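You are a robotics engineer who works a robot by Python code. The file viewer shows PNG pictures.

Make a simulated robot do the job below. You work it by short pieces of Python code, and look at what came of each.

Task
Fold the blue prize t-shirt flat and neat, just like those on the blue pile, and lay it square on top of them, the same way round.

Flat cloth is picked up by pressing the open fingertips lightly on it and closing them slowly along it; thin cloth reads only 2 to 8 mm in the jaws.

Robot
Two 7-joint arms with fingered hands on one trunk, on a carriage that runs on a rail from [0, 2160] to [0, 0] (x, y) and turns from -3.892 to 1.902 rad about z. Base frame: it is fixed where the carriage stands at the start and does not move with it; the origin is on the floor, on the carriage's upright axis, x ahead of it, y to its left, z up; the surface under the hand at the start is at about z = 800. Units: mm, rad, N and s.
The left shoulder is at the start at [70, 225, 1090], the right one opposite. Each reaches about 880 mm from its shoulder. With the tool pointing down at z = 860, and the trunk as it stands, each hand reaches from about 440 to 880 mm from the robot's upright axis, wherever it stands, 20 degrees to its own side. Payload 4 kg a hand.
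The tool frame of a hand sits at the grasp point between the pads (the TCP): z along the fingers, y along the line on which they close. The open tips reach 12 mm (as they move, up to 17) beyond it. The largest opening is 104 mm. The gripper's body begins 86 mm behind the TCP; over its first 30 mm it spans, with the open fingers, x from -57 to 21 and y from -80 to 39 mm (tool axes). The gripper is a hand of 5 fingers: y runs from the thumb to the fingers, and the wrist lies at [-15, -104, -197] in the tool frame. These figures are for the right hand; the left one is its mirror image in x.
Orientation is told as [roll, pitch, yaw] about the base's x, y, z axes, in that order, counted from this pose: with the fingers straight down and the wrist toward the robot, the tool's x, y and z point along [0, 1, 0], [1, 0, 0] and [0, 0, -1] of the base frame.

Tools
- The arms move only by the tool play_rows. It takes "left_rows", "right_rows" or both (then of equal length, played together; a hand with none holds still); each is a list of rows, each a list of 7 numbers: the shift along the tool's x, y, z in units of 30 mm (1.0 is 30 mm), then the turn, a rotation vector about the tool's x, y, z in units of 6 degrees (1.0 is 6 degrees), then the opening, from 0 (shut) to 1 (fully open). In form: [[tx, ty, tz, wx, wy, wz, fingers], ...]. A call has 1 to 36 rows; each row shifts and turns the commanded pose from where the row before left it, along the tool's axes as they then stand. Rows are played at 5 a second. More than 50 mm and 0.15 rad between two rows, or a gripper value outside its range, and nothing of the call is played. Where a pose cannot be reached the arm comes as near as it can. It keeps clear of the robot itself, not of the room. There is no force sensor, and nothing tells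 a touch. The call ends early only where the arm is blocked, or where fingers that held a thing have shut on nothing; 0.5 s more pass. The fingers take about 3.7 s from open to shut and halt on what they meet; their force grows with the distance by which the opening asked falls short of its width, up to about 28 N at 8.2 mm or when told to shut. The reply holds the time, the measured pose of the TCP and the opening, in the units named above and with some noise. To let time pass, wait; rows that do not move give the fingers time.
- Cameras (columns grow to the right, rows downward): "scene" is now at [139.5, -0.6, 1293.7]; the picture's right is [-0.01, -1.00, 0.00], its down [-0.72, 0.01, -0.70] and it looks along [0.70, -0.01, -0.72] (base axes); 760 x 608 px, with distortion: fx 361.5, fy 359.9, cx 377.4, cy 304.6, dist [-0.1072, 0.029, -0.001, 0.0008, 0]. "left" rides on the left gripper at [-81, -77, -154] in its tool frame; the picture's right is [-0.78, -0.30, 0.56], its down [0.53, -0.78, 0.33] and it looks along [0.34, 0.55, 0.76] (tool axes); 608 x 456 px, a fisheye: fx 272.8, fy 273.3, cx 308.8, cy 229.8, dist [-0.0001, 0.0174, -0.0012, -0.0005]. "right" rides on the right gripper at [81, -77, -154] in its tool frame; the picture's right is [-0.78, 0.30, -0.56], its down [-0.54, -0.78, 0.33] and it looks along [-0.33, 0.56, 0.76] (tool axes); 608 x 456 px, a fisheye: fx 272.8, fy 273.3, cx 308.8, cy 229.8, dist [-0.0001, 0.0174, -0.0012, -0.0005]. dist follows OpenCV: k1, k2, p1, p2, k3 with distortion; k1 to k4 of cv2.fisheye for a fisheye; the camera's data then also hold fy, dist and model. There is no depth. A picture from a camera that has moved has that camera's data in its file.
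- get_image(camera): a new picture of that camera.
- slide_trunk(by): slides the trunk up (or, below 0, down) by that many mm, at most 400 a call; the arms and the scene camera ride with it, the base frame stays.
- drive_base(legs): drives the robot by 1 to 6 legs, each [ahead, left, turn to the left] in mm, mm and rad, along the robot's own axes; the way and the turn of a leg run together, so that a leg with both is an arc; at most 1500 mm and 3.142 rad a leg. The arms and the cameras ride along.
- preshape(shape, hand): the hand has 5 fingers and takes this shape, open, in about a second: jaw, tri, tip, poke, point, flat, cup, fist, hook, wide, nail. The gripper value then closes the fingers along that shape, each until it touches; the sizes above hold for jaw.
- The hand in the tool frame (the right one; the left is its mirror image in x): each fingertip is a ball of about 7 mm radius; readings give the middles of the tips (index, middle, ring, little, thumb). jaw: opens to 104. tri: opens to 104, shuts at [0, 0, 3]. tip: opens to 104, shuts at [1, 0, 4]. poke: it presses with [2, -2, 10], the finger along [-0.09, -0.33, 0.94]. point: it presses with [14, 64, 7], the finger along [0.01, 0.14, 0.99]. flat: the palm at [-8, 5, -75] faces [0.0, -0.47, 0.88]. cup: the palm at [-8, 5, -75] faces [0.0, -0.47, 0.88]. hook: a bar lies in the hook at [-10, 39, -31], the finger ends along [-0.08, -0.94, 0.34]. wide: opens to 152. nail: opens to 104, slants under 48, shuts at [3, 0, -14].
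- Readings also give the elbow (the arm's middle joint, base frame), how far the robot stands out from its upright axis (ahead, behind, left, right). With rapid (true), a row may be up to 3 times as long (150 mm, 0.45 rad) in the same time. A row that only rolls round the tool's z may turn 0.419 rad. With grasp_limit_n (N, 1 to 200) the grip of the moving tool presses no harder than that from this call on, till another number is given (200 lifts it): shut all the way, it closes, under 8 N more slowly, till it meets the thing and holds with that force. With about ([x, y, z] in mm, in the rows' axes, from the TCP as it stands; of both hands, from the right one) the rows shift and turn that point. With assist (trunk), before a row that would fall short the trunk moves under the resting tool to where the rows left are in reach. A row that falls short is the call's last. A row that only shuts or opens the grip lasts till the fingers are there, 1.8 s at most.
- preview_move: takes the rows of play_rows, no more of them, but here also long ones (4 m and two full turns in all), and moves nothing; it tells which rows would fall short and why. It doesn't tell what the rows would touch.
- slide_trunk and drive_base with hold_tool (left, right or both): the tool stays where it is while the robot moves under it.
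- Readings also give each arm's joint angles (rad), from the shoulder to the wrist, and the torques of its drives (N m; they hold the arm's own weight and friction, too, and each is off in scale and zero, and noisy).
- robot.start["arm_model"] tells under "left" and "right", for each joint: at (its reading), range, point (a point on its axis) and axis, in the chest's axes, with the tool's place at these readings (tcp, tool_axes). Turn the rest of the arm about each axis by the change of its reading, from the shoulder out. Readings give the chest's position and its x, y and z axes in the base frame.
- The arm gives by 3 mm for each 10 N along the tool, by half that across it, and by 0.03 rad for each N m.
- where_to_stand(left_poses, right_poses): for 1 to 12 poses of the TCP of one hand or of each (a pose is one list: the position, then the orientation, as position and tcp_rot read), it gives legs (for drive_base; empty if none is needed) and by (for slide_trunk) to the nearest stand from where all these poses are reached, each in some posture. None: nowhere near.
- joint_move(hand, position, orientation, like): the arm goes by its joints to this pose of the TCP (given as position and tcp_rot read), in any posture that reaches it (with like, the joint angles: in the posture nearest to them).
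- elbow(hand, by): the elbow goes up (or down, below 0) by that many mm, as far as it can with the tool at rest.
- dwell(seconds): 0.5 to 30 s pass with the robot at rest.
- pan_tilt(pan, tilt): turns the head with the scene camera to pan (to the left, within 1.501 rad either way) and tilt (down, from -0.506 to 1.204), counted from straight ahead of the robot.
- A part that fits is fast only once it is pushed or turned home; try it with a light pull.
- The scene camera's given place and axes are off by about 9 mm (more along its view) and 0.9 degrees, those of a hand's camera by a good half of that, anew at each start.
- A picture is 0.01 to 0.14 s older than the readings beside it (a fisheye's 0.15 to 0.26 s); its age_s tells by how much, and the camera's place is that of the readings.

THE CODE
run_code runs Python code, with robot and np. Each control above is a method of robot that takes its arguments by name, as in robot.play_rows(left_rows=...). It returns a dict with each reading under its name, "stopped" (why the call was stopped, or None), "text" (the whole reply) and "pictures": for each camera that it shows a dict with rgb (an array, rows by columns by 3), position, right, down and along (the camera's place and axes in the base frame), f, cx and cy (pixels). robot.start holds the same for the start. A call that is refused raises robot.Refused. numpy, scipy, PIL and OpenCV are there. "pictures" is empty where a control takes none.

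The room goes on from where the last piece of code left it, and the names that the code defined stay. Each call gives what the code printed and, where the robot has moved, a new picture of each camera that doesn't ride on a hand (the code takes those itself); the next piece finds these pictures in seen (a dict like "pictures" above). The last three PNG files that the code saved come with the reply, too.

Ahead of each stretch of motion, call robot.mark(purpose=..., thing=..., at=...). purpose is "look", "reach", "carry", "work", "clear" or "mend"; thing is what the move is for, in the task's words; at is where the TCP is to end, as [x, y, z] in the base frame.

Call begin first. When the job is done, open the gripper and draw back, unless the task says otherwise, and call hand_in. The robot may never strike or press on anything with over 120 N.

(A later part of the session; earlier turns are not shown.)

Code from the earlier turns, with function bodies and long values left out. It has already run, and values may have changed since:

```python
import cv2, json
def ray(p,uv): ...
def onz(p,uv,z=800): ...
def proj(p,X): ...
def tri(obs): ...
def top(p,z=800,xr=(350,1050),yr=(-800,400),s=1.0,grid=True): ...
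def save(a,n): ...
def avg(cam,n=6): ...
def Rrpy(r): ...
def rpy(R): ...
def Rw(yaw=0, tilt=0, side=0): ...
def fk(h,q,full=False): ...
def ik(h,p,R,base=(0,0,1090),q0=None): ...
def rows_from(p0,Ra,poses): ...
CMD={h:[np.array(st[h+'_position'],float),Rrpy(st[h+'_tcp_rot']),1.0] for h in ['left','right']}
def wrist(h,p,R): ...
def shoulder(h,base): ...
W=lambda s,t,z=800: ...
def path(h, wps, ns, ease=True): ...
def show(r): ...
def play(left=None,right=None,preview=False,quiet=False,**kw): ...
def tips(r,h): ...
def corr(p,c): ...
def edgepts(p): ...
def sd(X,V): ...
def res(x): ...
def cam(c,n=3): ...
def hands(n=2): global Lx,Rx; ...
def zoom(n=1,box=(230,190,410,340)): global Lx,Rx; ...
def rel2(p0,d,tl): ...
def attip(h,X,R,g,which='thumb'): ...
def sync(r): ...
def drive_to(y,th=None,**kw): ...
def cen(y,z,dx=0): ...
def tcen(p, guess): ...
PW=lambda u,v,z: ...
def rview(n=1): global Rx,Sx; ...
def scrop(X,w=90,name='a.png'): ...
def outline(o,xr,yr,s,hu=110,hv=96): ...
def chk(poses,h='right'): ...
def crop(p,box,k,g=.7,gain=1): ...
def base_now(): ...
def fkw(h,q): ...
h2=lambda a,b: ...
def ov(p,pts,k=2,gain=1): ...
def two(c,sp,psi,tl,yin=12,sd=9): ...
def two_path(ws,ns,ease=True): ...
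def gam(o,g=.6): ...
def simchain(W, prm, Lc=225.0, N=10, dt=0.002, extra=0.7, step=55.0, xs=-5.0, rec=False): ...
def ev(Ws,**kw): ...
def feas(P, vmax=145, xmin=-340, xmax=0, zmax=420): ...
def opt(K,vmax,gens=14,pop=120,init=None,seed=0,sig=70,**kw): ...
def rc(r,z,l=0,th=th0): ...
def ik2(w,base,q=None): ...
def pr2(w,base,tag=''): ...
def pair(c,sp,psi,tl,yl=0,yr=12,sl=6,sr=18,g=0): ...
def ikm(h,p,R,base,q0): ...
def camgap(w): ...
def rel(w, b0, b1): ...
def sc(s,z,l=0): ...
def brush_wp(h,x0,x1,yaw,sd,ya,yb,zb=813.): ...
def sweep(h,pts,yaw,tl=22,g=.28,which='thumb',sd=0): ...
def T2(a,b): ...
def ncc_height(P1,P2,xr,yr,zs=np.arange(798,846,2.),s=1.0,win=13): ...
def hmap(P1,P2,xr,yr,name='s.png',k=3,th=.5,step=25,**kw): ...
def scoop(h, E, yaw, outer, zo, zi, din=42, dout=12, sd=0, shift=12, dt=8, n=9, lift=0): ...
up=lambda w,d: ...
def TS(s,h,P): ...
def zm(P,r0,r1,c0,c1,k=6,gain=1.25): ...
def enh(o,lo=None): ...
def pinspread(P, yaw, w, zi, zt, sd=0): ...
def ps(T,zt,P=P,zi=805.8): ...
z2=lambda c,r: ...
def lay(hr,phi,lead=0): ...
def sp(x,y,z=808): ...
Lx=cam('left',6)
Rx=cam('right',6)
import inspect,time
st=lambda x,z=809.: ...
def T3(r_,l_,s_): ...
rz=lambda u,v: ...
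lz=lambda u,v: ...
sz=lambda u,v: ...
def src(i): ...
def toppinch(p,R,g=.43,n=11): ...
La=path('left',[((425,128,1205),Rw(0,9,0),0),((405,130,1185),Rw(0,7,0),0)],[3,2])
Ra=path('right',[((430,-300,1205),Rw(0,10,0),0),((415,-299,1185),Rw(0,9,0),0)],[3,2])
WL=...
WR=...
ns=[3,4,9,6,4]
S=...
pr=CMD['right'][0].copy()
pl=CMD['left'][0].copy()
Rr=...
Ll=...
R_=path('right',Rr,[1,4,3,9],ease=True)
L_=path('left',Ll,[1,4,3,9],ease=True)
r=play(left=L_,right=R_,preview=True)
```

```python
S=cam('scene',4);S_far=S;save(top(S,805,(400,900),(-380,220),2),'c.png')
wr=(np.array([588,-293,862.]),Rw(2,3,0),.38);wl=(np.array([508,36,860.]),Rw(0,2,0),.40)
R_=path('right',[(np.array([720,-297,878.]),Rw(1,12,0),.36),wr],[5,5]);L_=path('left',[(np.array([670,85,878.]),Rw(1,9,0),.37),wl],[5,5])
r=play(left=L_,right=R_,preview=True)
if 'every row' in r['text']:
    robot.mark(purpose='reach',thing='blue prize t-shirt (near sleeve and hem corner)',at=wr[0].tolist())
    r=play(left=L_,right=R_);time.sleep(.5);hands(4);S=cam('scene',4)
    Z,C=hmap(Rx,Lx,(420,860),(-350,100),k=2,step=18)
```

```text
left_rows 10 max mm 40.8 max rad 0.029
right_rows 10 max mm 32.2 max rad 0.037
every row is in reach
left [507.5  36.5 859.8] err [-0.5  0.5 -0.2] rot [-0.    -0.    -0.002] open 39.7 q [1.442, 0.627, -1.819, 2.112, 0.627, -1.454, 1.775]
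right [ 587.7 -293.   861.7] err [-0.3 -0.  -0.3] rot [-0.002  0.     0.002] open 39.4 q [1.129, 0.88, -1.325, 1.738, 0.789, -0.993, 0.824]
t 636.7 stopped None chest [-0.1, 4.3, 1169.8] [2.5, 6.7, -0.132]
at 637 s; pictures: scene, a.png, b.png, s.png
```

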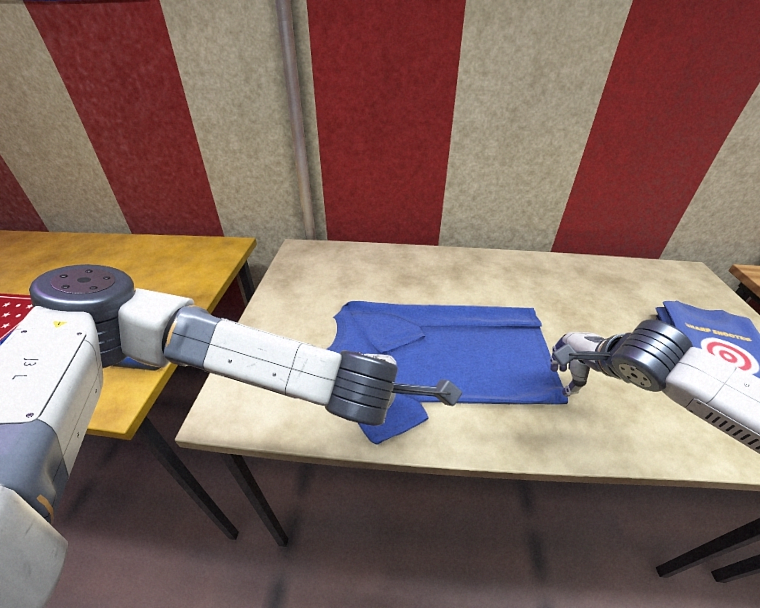

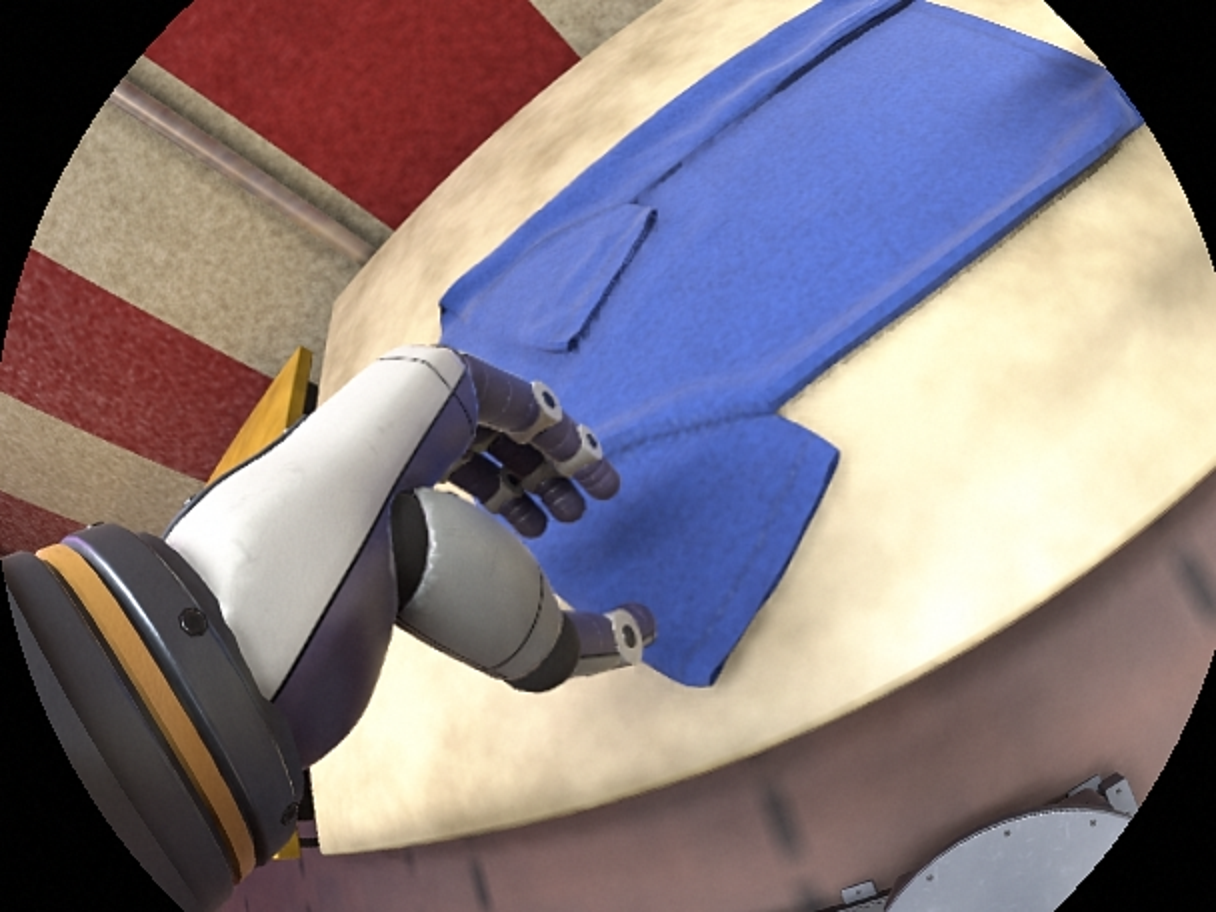

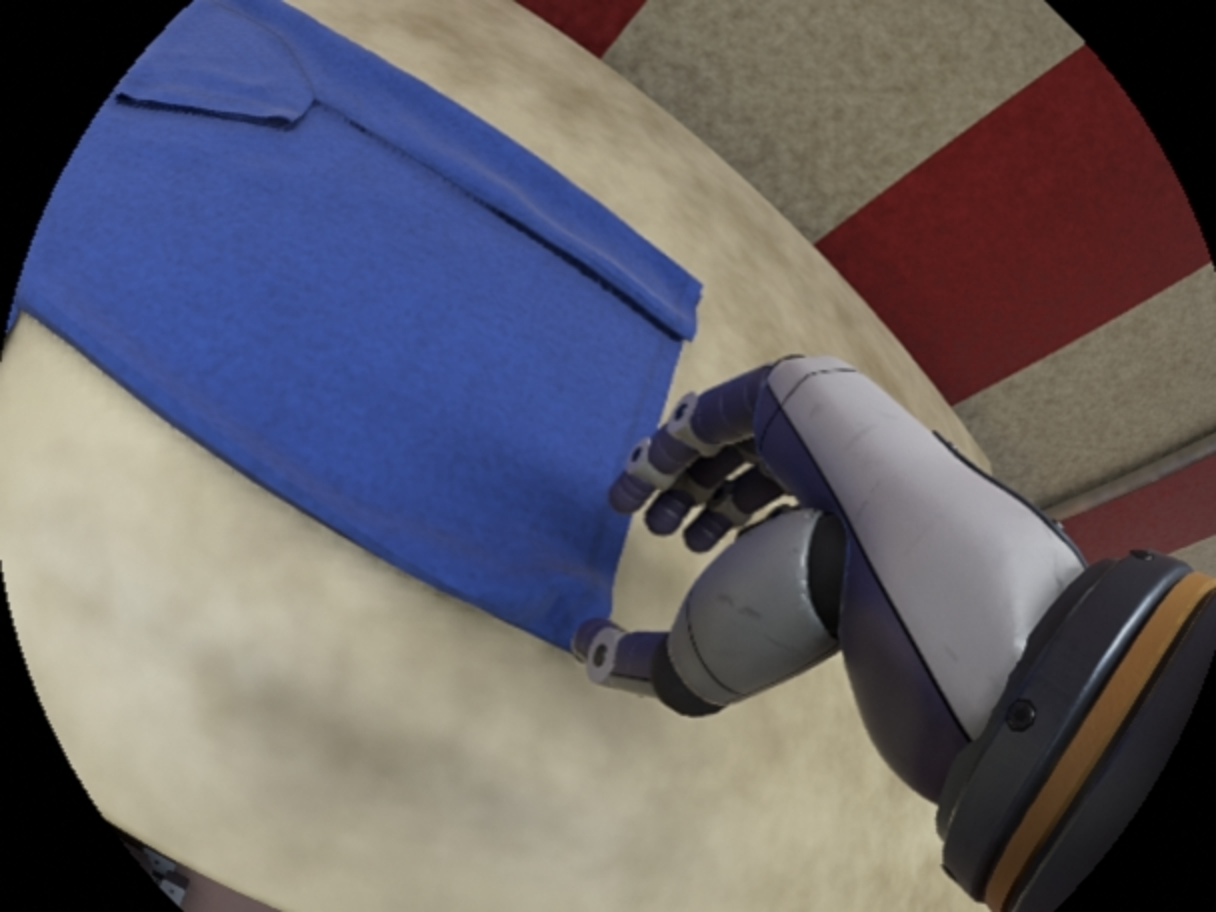

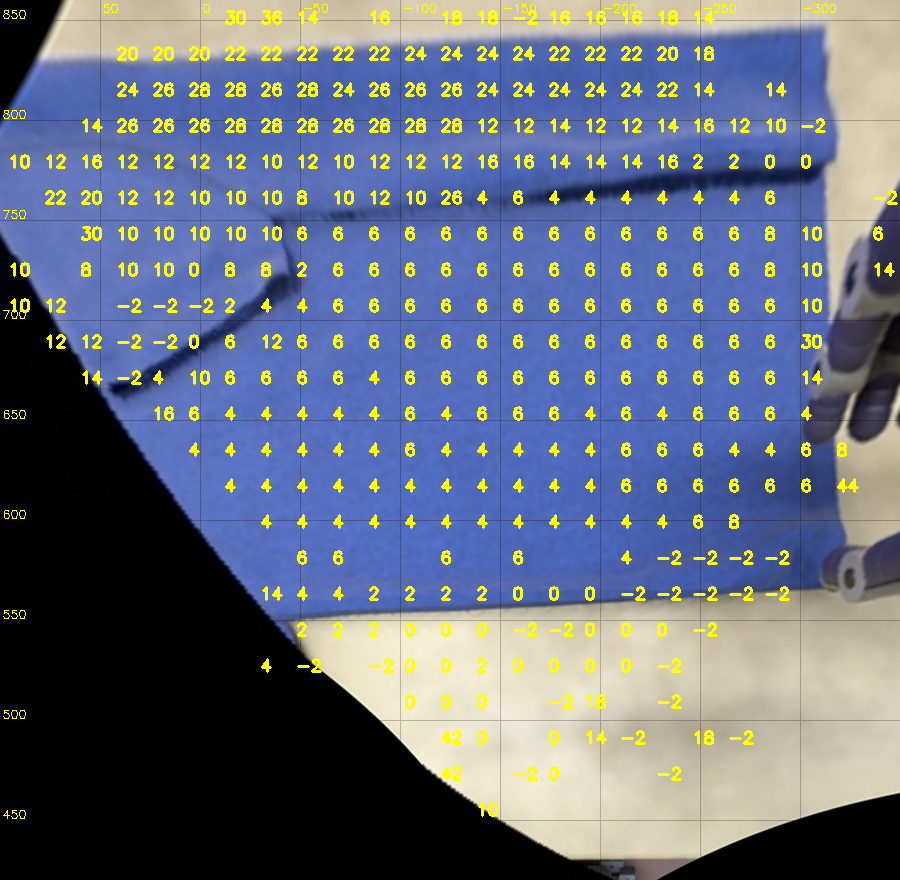

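```python
hands(8);S=cam('scene',8)
a_=top(Lx,805,(440,660),(-70,150),2.7);b_=top(Rx,805,(500,720),(-345,-125),2.7)
save(np.hstack([np.clip(a_*1.1,0,255),np.clip(b_*1.6,0,255)]).astype(np.uint8),'a.png')
save(top(S_far,805,(420,900),(-380,220),2),'b.png')
def isblue(P,pts):
    uv=proj(P,np.array(pts,float)).astype(np.float32);im=P['rgb'].astype(np.float32)
    c=cv2.remap(im,uv[:,0].reshape(-1,1),uv[:,1].reshape(-1,1),cv2.INTER_LINEAR)[:,0]
    return (c[:,2]-c[:,0])/(c.sum(1)+1)
def edge_x(P,y,z,x0,x1):
    xs=np.arange(x0,x1,.5*np.sign(x1-x0));b=isblue(P,[(x,y,z) for x in xs]);th=(b[:8].mean()+b[-8:].mean())/2
    i=np.argmax(b>th);return xs[i]
for y in (100,50,0,-50,-100,-150,-200,-250,-290):
    o=[]
    for P_ in (S_far,Rx if y<0 else Lx):
        x=edge_x(P_,y,812,900,800);c=P_['position'];o.append((x,(x-c[0])/(c[2]-812)))
    h=(o[0][0]-o[1][0])/(o[0][1]-o[1][1]+1e-9)
    print(y,np.round(o,2).tolist(),'h',round(12+h,1),'x',round(o[0][0]-h*o[0][1],1))
save(zm(S,375,415,500,580,12,1.5),'s.png')
```

```text
100 [[835.0, 1.18], [836.0, 2.11]] h 13.1 x 833.7
50 [[832.5, 1.18], [835.0, 2.11]] h 14.7 x 829.3
0 [[832.5, 1.18], [834.5, 2.1]] h 14.2 x 830.0
-50 [[835.5, 1.18], [833.5, 1.7]] h 8.1 x 840.1
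-100 [[839.5, 1.19], [837.0, 1.71]] h 7.2 x 845.2
-150 [[842.0, 1.2], [839.5, 1.73]] h 7.3 x 847.6
-200 [[843.5, 1.2], [840.5, 1.73]] h 6.4 x 850.2
-250 [[846.5, 1.2], [842.0, 1.74]] h 3.6 x 856.6
-290 [[848.0, 1.21], [845.5, 1.76]] h 7.5 x 853.5
at 637 s; pictures: a.png, b.png, s.png
```

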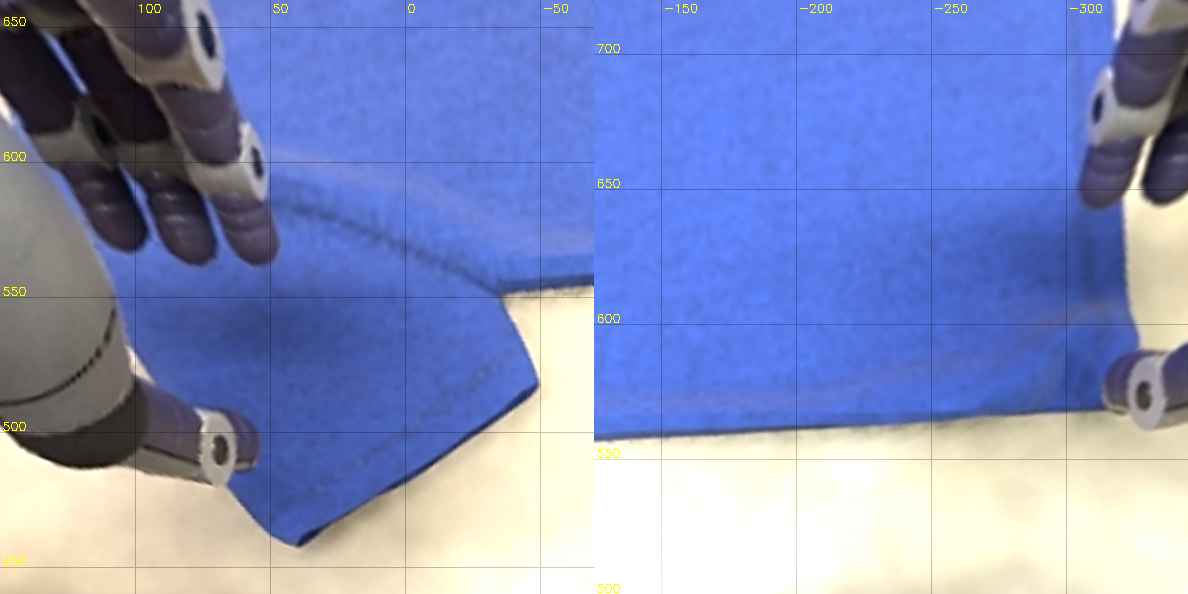

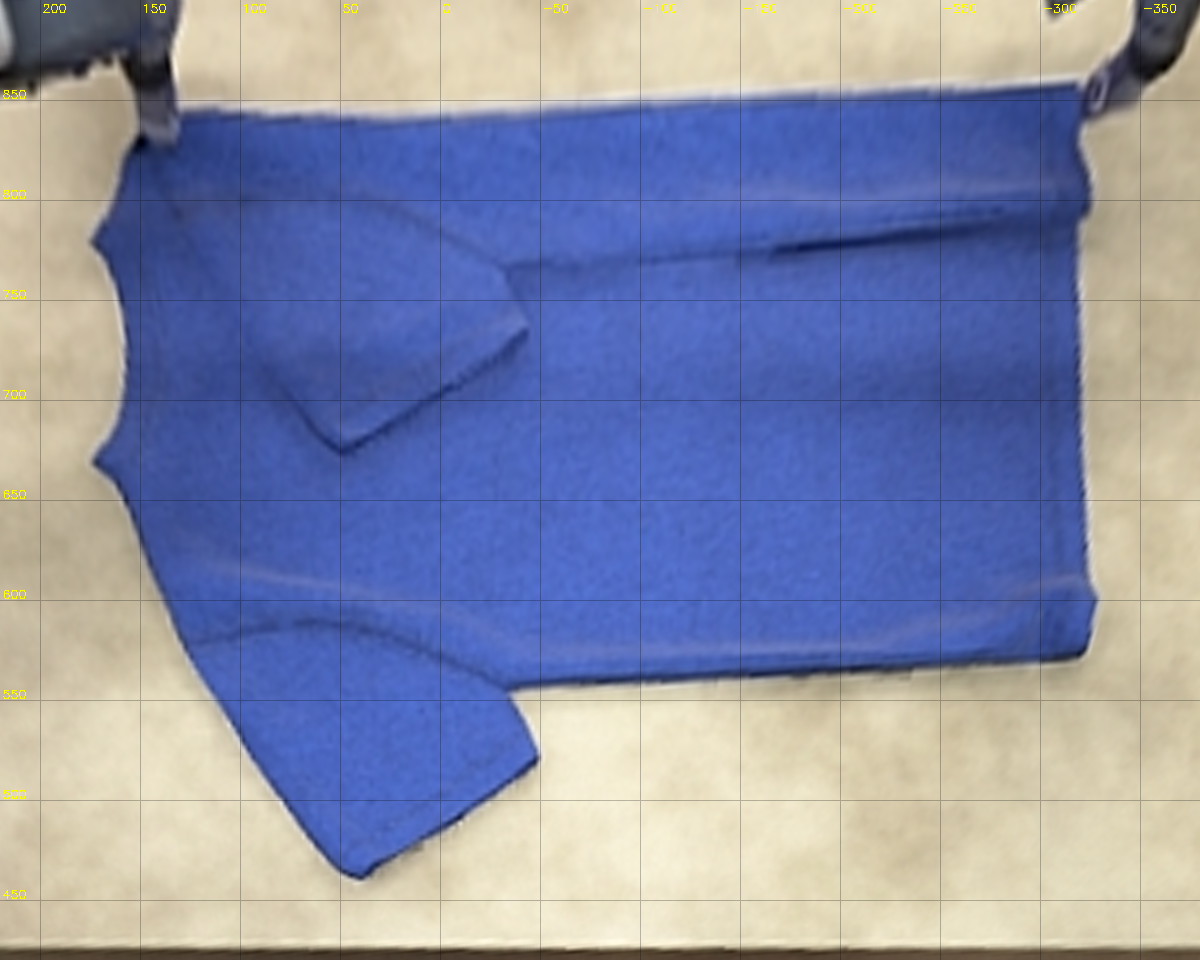

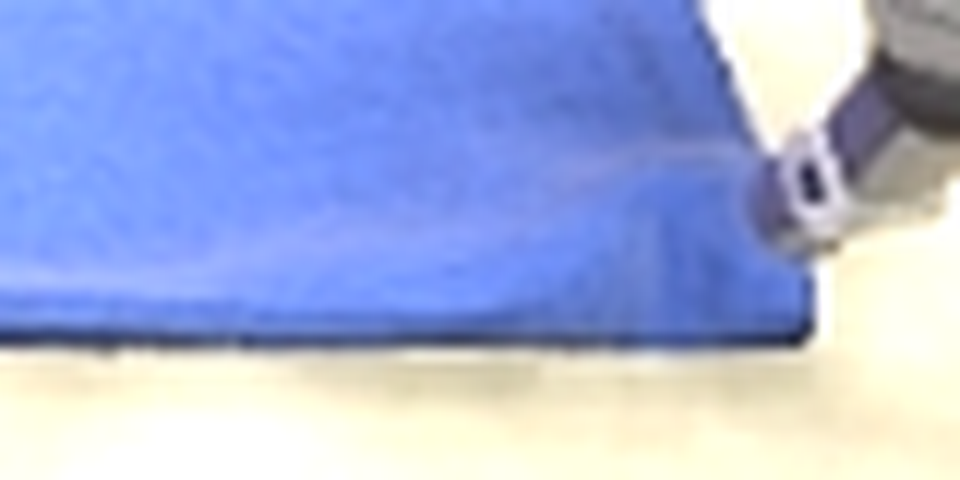

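```python
l0,lc=toppinch((502,37,809.7),Rw(0,2,0),.39,10)
r0,rc_=scoop('right',(568.5,-295),2,'thumb',807.3,807.8,din=42,dout=10,shift=9,dt=6,n=10)
print(r0[0],r0[2],rc_[-1][0])
L_=path('left',[up(l0,(0,0,16)),l0],[3,3])+lc;R_=path('right',[up(r0,(0,0,16)),r0],[3,3])+rc_
Lu=[up(L_[-1],(d*.5,0,d)) for d in (5,15,26,32)];Ru=[up(R_[-1],(d*.3,0,d)) for d in (4,11,19,24)]
r=play(left=L_+Lu,right=R_+Ru,preview=True)
if 'every row' in r['text']:
    robot.mark(purpose='work',thing='blue prize t-shirt (pinch the near side)',at=[float(v) for v in r0[0]])
    r=play(left=L_+Lu,right=R_+Ru,grasp_limit_n=18);time.sleep(.5);hands(3)
```

```text
[ 584.39958714 -294.44477418  811.0026045 ] 0.3557692307692308 [ 593.02579153 -294.14354049  811.25954101]
left_rows 21 max mm 15.5 max rad 0.0
right_rows 21 max mm 15.7 max rad 0.01
every row is in reach
left [518.1  37.2 841.4] err [ 0.1  0.2 -0.3] rot [-0.    -0.    -0.002] open 0.0 q [1.421, 0.618, -1.847, 2.058, 0.595, -1.403, 1.773]
right [ 600.7 -294.5  835.4] err [ 0.5 -0.4  0.1] rot [ 0.004  0.005 -0.001] open 4.3 q [1.063, 0.866, -1.33, 1.696, 0.656, -0.883, 0.887]
t 641.5 stopped stopped in row 21 (left hand): the held thing left the tool; the commanded pose is now the measured one chest [0.0, 4.1, 1170.0] [2.5, 6.7, -0.132]
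at 642 s; pictures: scene, a.png, b.png
```

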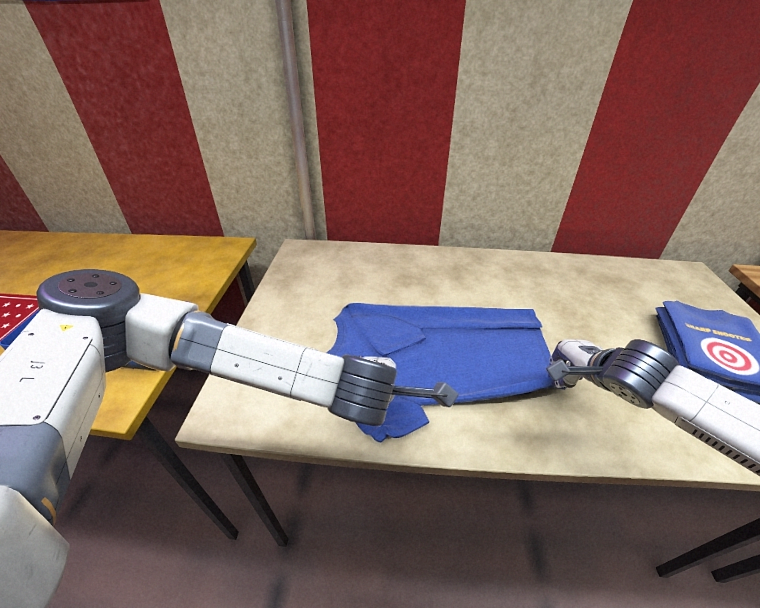

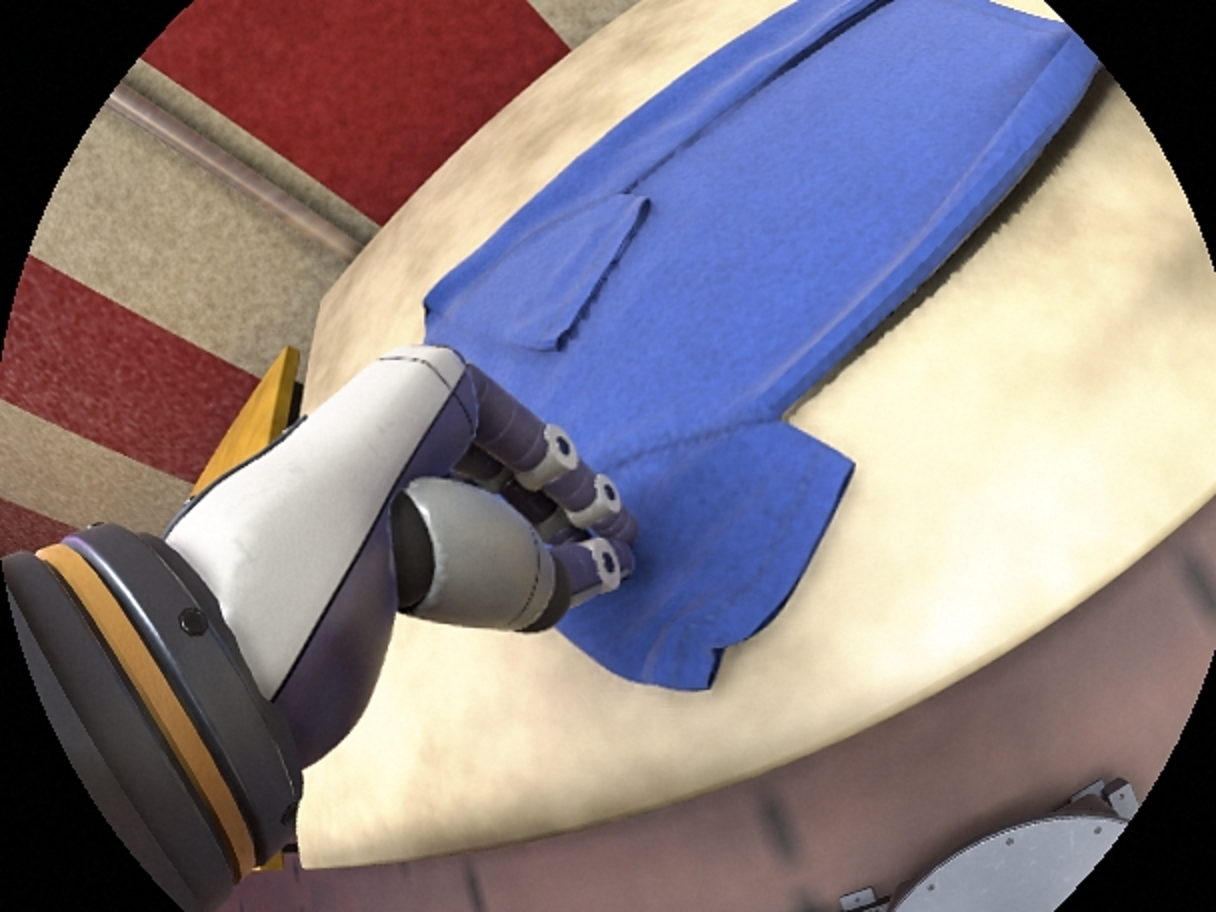

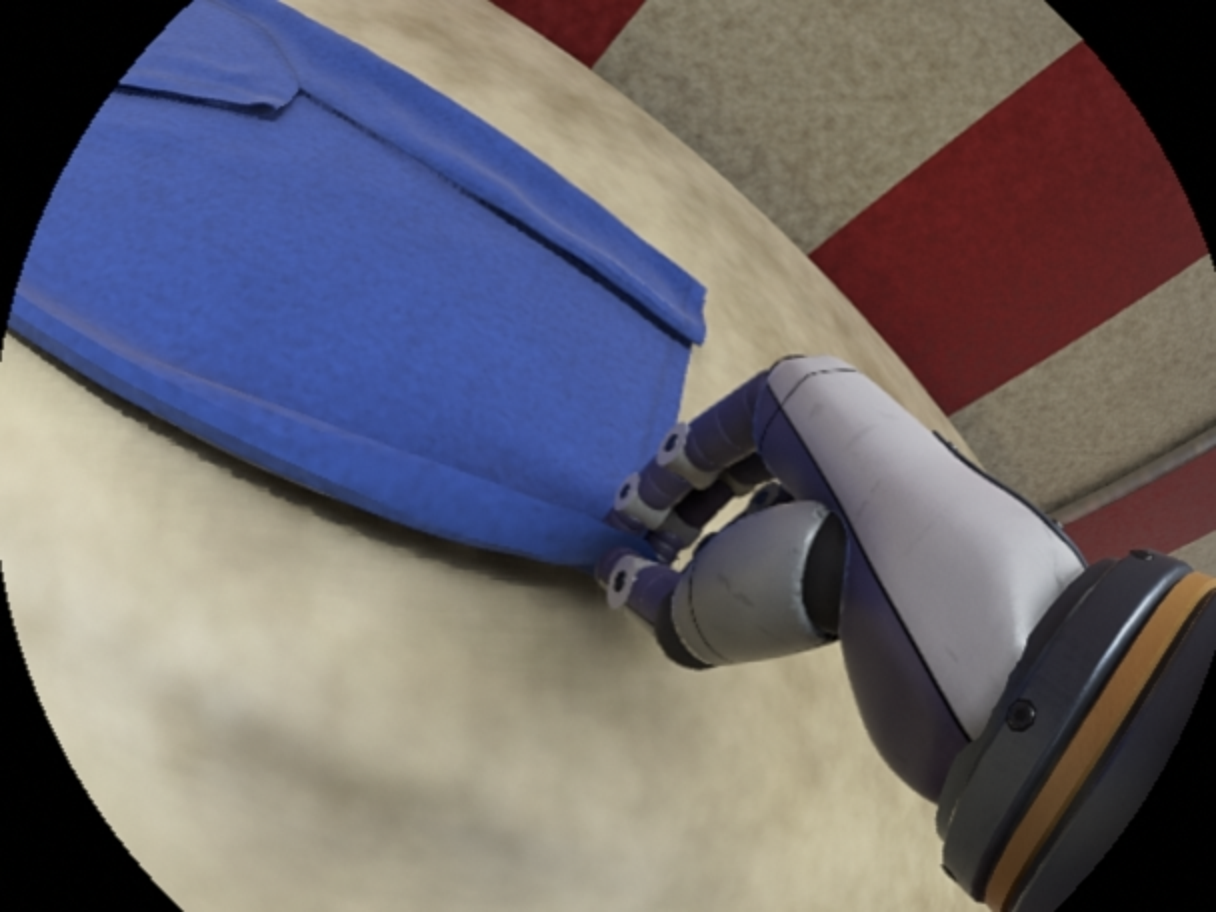

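```python
sync(r);CMD['left'][2]=0;CMD['right'][2]=0
hands(8);S=cam('scene',8)
save(zm(Lx,200,370,260,450,6,1.3),'a.png');save(zm(S,400,450,350,440,12,1.4),'s.png')
Z,C=hmap(Lx,S,(440,600),(-70,110),name='b.png',k=6,step=8)
```

```text
left [518.1  37.2 841.4] err [0. 0. 0.] rot [0. 0. 0.] open 0.0 q [1.421, 0.618, -1.847, 2.058, 0.595, -1.403, 1.773]
right [ 600.7 -294.5  835.4] err [0. 0. 0.] rot [0. 0. 0.] open 4.3 q [1.063, 0.866, -1.33, 1.696, 0.656, -0.883, 0.887]
t 641.5 stopped stopped in row 21 (left hand): the held thing left the tool; the commanded pose is now the measured one chest [0.0, 4.1, 1170.0] [2.5, 6.7, -0.132]
at 642 s; pictures: a.png, s.png, b.png
```

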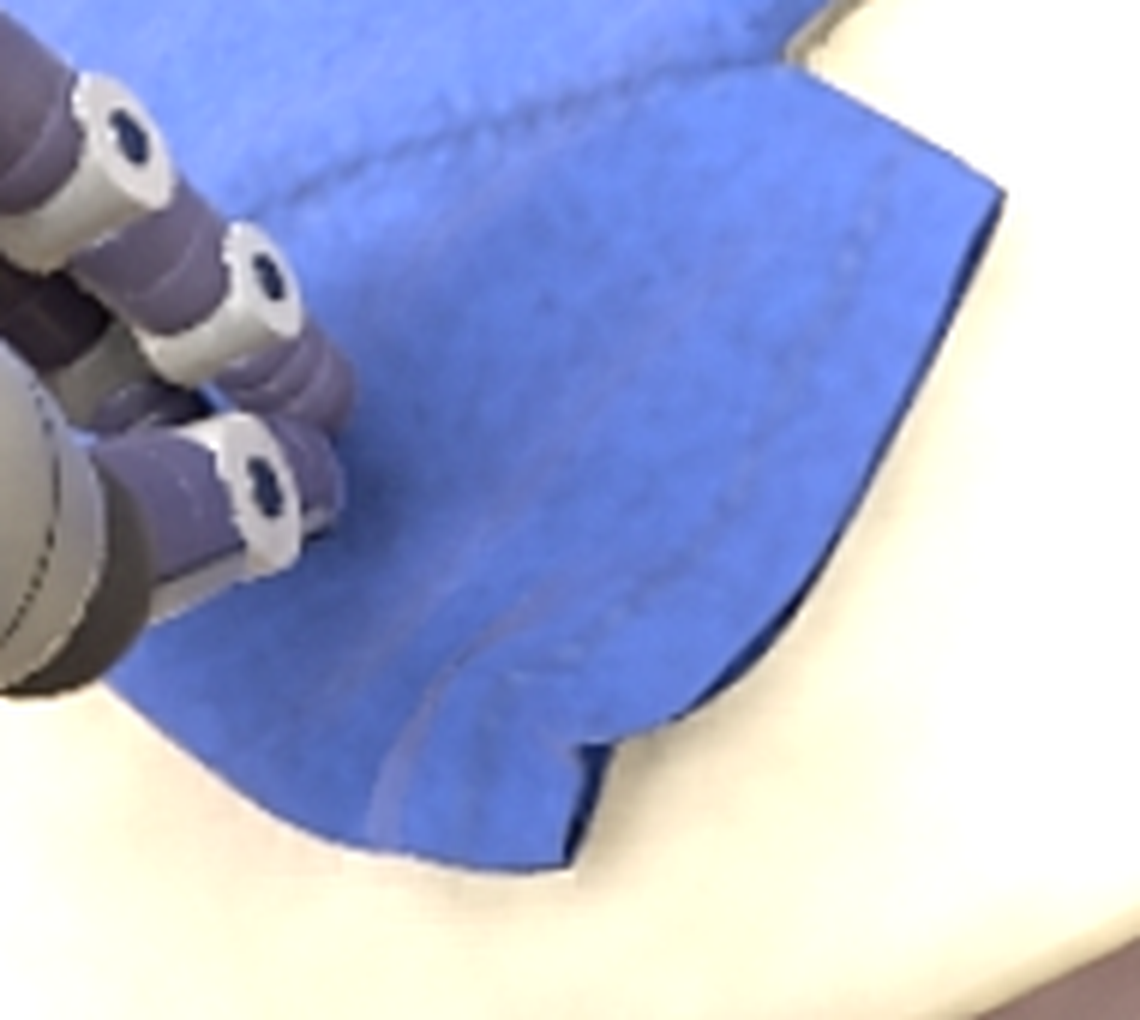

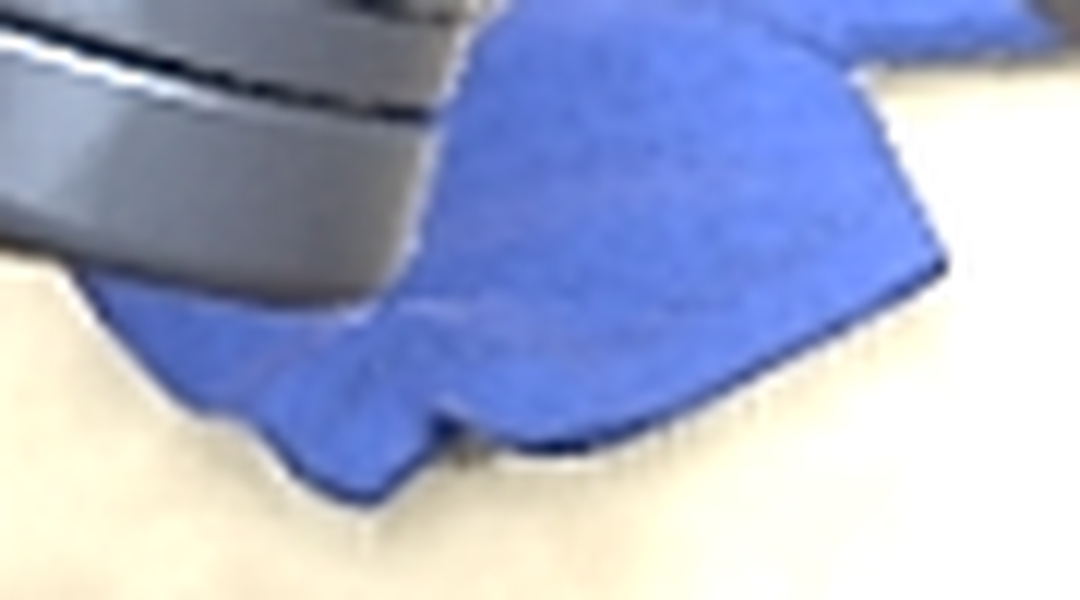

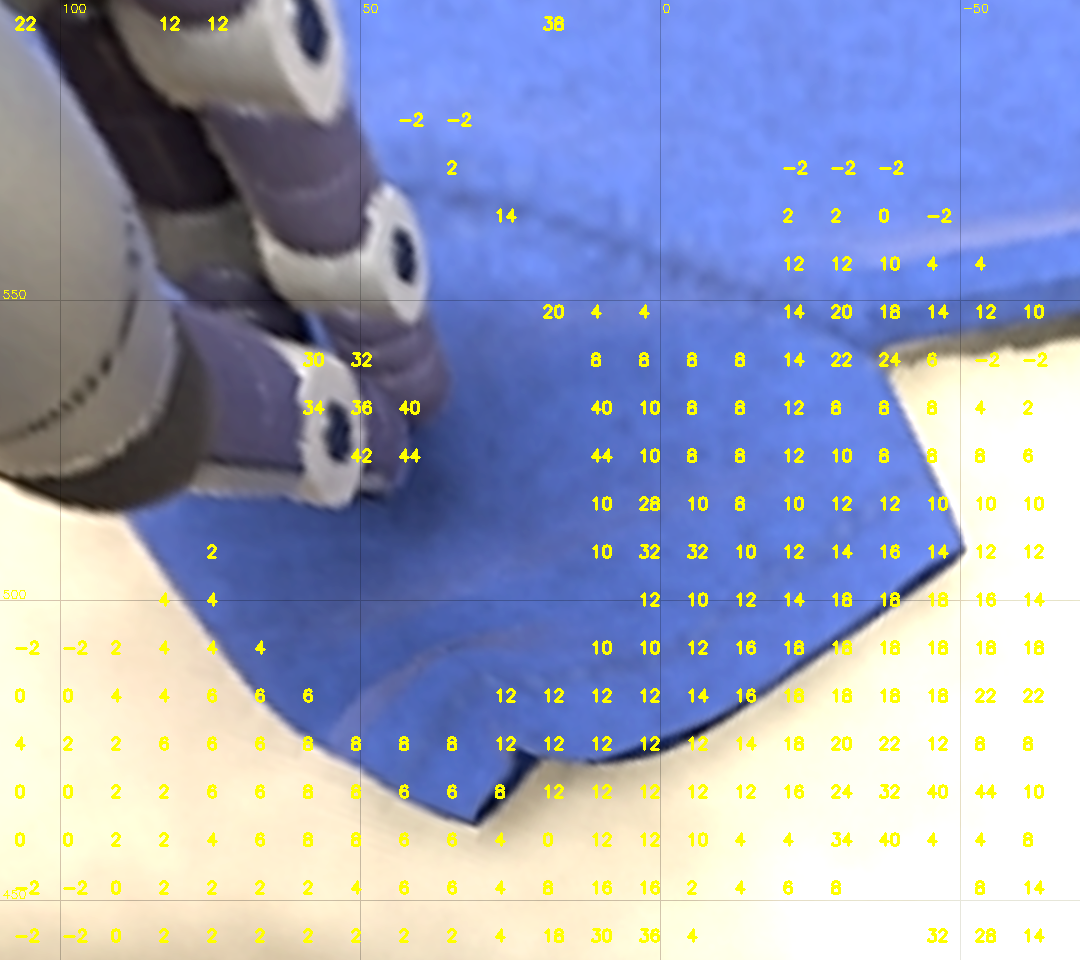

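```python
l0,lc=scoop('left',(470,25),14,'thumb',807.0,807.3,din=46,dout=13,shift=8,dt=5,n=11)
print(l0[0],l0[2],lc[-1][0])
L_=path('left',[((500,33,846),Rw(9,2,0),l0[2]),up(l0,(0,0,14)),l0],[7,2,3],ease=False)+lc
Lu=[up(L_[-1],(d*.4,0,d)) for d in (4,12,21,28)]
print(min(camgap((a,CMD['right'])) for a in L_))
r=play(left=L_+Lu,preview=True)
if 'every row' in r['text']:
    robot.mark(purpose='mend',thing='blue prize t-shirt (cuff slipped)',at=[float(v) for v in l0[0]])
    r=play(left=L_+Lu,grasp_limit_n=18);time.sleep(.5);hands(3)
```

```text
[485.93700968  28.9735428  810.66405457] 0.4230769230769231 [493.40943186  30.83662689 810.80381264]
166.01071836970044
left_rows 28 max mm 13.8 max rad 0.044
every row is in reach
left [504.6  31.1 838.8] err [-0.   0.3 -0. ] rot [ 0.001  0.004 -0.001] open 3.2 q [1.372, 0.499, -1.84, 2.053, 0.562, -1.674, 2.037]
right [ 600.7 -294.4  835.3] err [ 0.   0.1 -0.1] rot [0. 0. 0.] open 4.3 q [1.063, 0.866, -1.33, 1.696, 0.656, -0.883, 0.885]
t 647.8 stopped None chest [0.0, 4.2, 1170.2] [2.5, 6.7, -0.132]
at 648 s; pictures: scene, a.png, b.png
```

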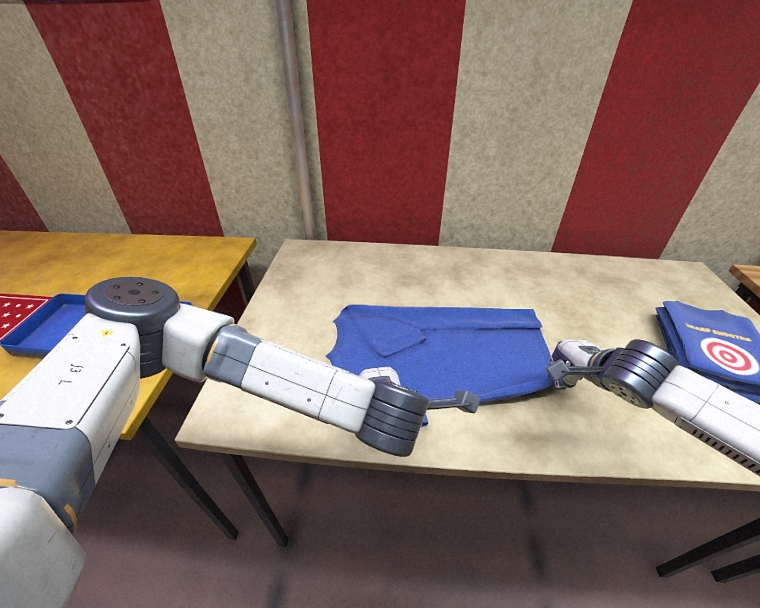

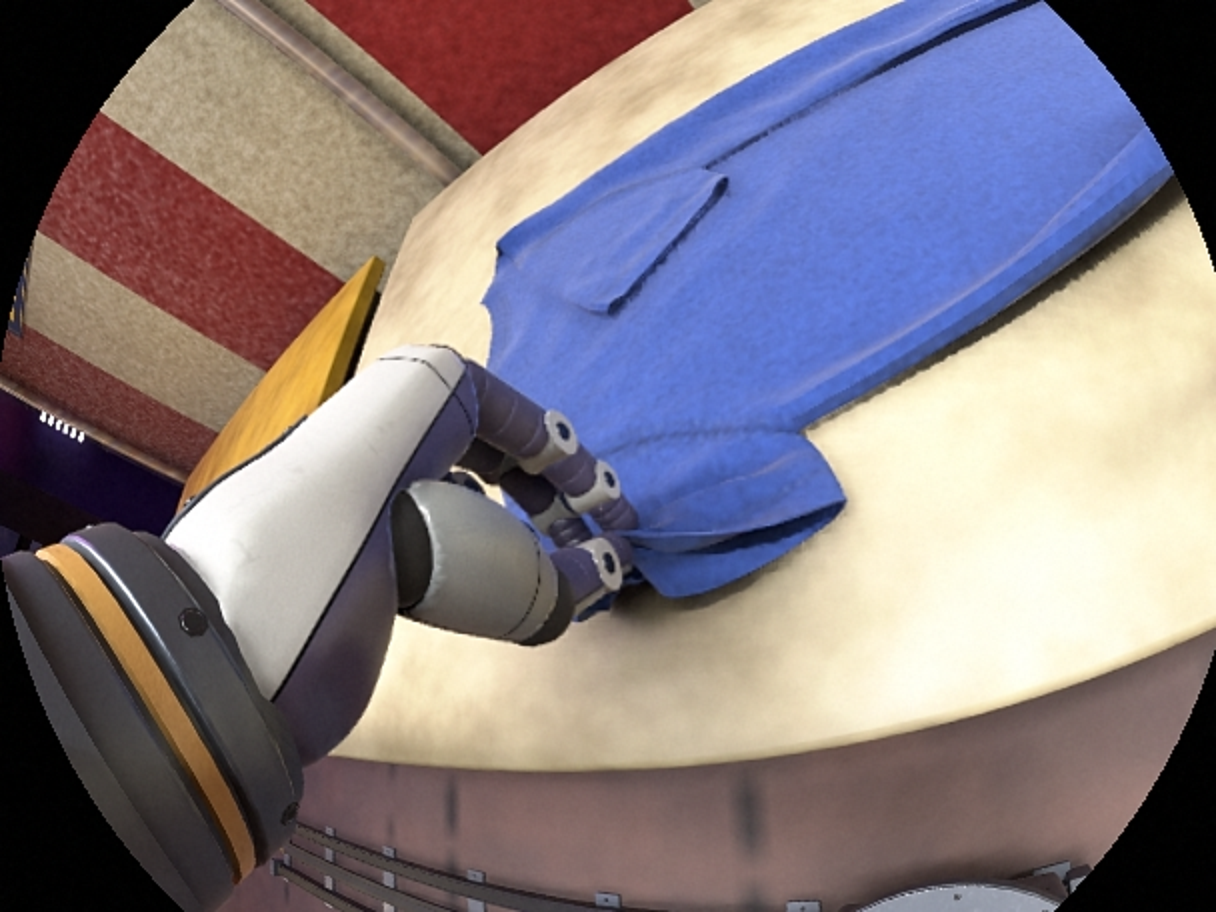

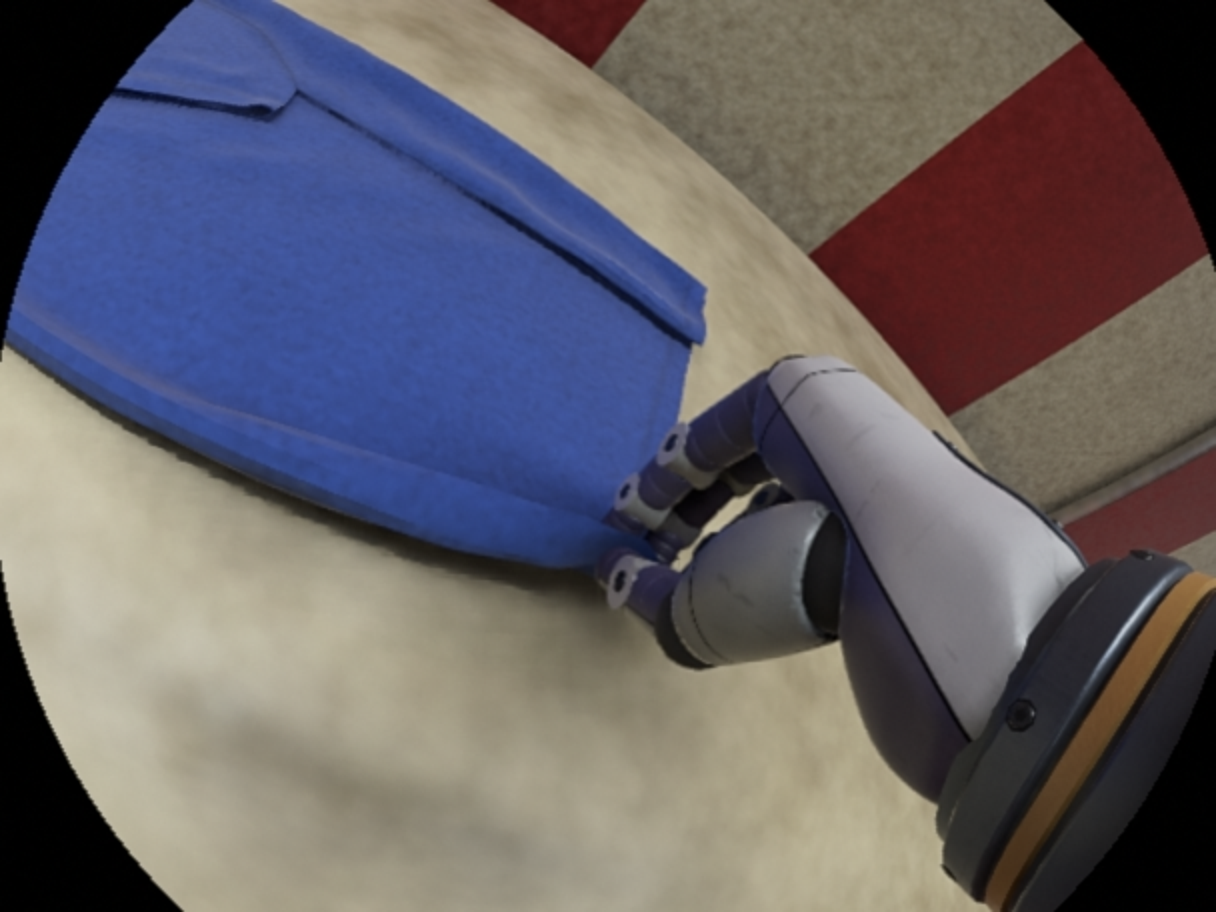

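```python
hands(8);save(zm(Lx,210,340,260,440,7,1.4),'a.png');save(zm(Rx,220,340,200,380,7,2.0),'b.png');print(r['left_fingertips'],r['right_fingertips'])
```

```text
[[-7.2, 9.2, 3.3], [10.8, 7.5, 2.9], [28.1, 4.1, 1.0], [43.2, 6.0, -12.1], [-1.0, -2.1, -0.3]] [[5.1, 10.6, 3.9], [-11.3, 6.4, 2.9], [-27.7, 2.4, -0.4], [-42.8, 5.3, -12.7], [1.5, -2.7, 0.2]]
at 648 s; pictures: a.png, b.png
```

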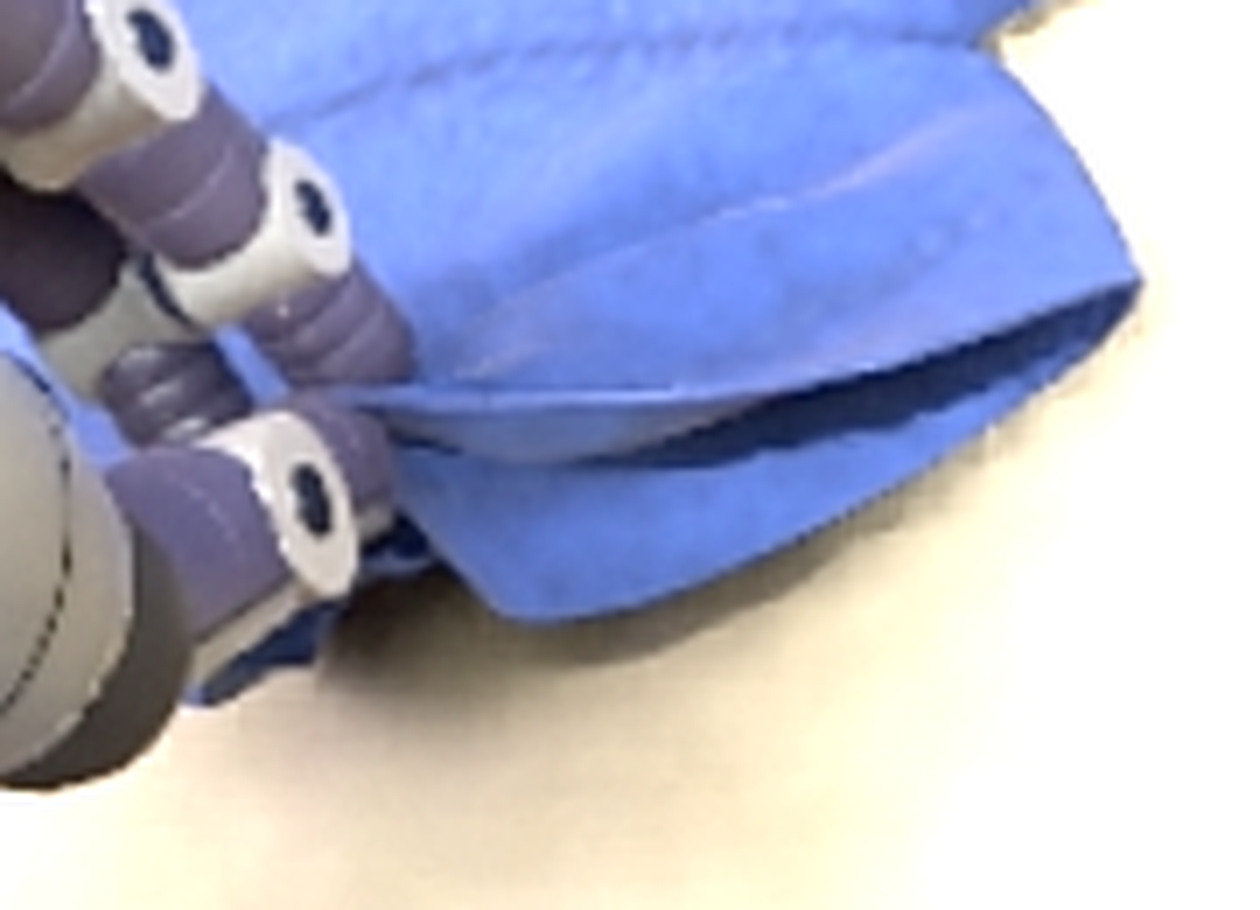

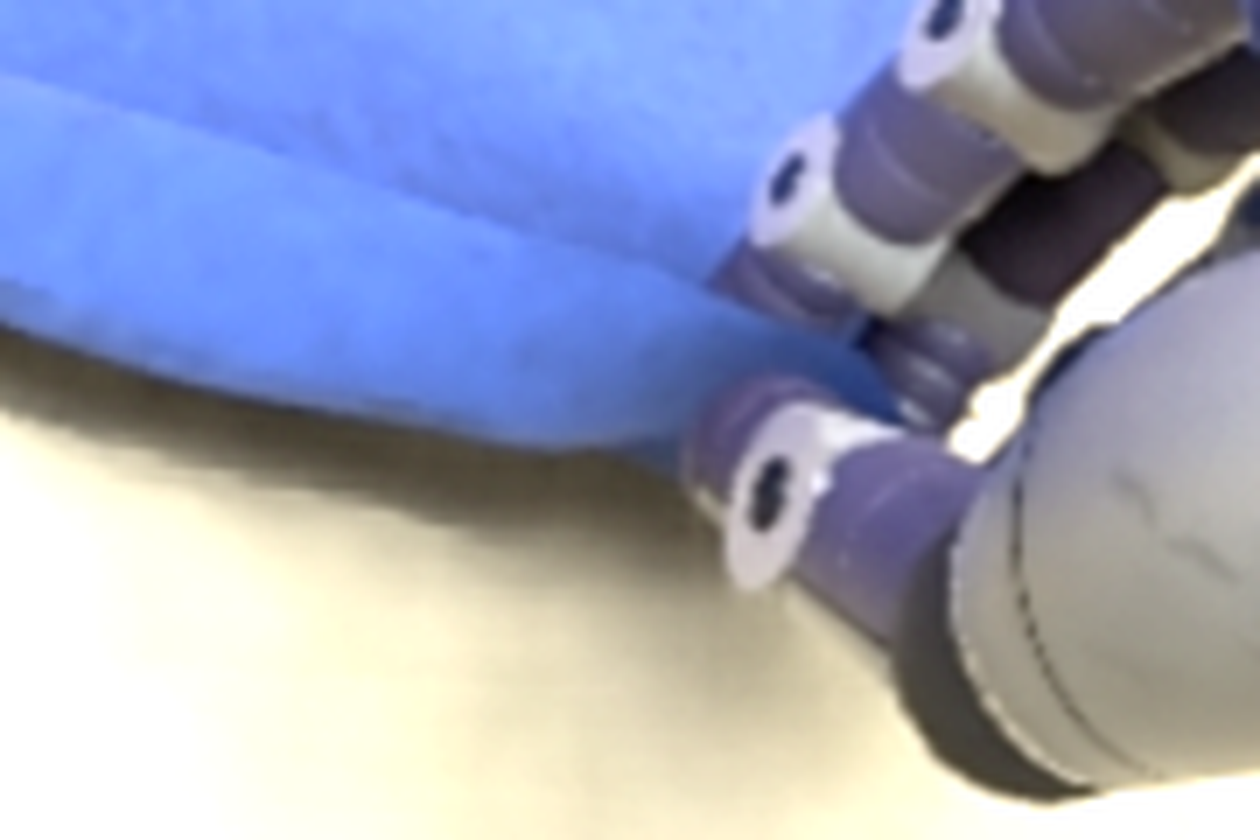

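```python
WL=[((545,29,893),Rw(9,4,0),0),((592,28,933),Rw(4,0,0),0),((642,29,946),Rw(-2,-5,0),0),((702,31,927),Rw(-7,-11,0),0),((748,33,880),Rw(-11,-16,0),0)]
WR=[((615,-295,850),Rw(2,4,0),0),((633,-295,859),Rw(2,0,0),0),((653,-295,863),Rw(2,-6,0),0),((674,-294,857),Rw(2,-13,0),0),((688,-293,843),Rw(2,-19,0),0)]
ns=[4,3,3,3,4]
L_=path('left',WL,ns);R_=path('right',WR,ns)
print([round(np.linalg.norm(a[0]-b[0])) for a,b in zip(L_,R_)])
r=play(L_,R_,preview=True)
if 'every row' in r['text']:
    robot.mark(purpose='work',thing='blue prize t-shirt (second side fold)',at=[694,-292,826])
    r=play(L_,R_);time.sleep(.6);hands(2);S=cam('scene',4);save(top(S,808,(520,900),(-380,220),2),'s.png')
```

```text
[338, 337, 336, 335, 334, 334, 334, 334, 334, 335, 334, 334, 334, 334, 334, 334, 334]
left_rows 17 max mm 24.6 max rad 0.05
right_rows 17 max mm 8.4 max rad 0.045
every row is in reach
left [748.1  33.3 879.4] err [ 0.1  0.3 -0.6] rot [ 0.002 -0.001  0.003] open 2.9 q [1.461, 0.22, -1.576, 0.719, 1.349, -1.143, 0.49]
right [ 687.9 -292.7  843.8] err [-0.1  0.3  0.8] rot [-0.002 -0.002  0.003] open 4.3 q [1.312, 0.36, -1.312, 0.766, 1.211, -1.201, 0.232]
t 652.0 stopped None chest [0.0, 4.2, 1168.2] [2.5, 6.7, -0.132]
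at 655 s; pictures: scene, a.png, b.png, s.png
```

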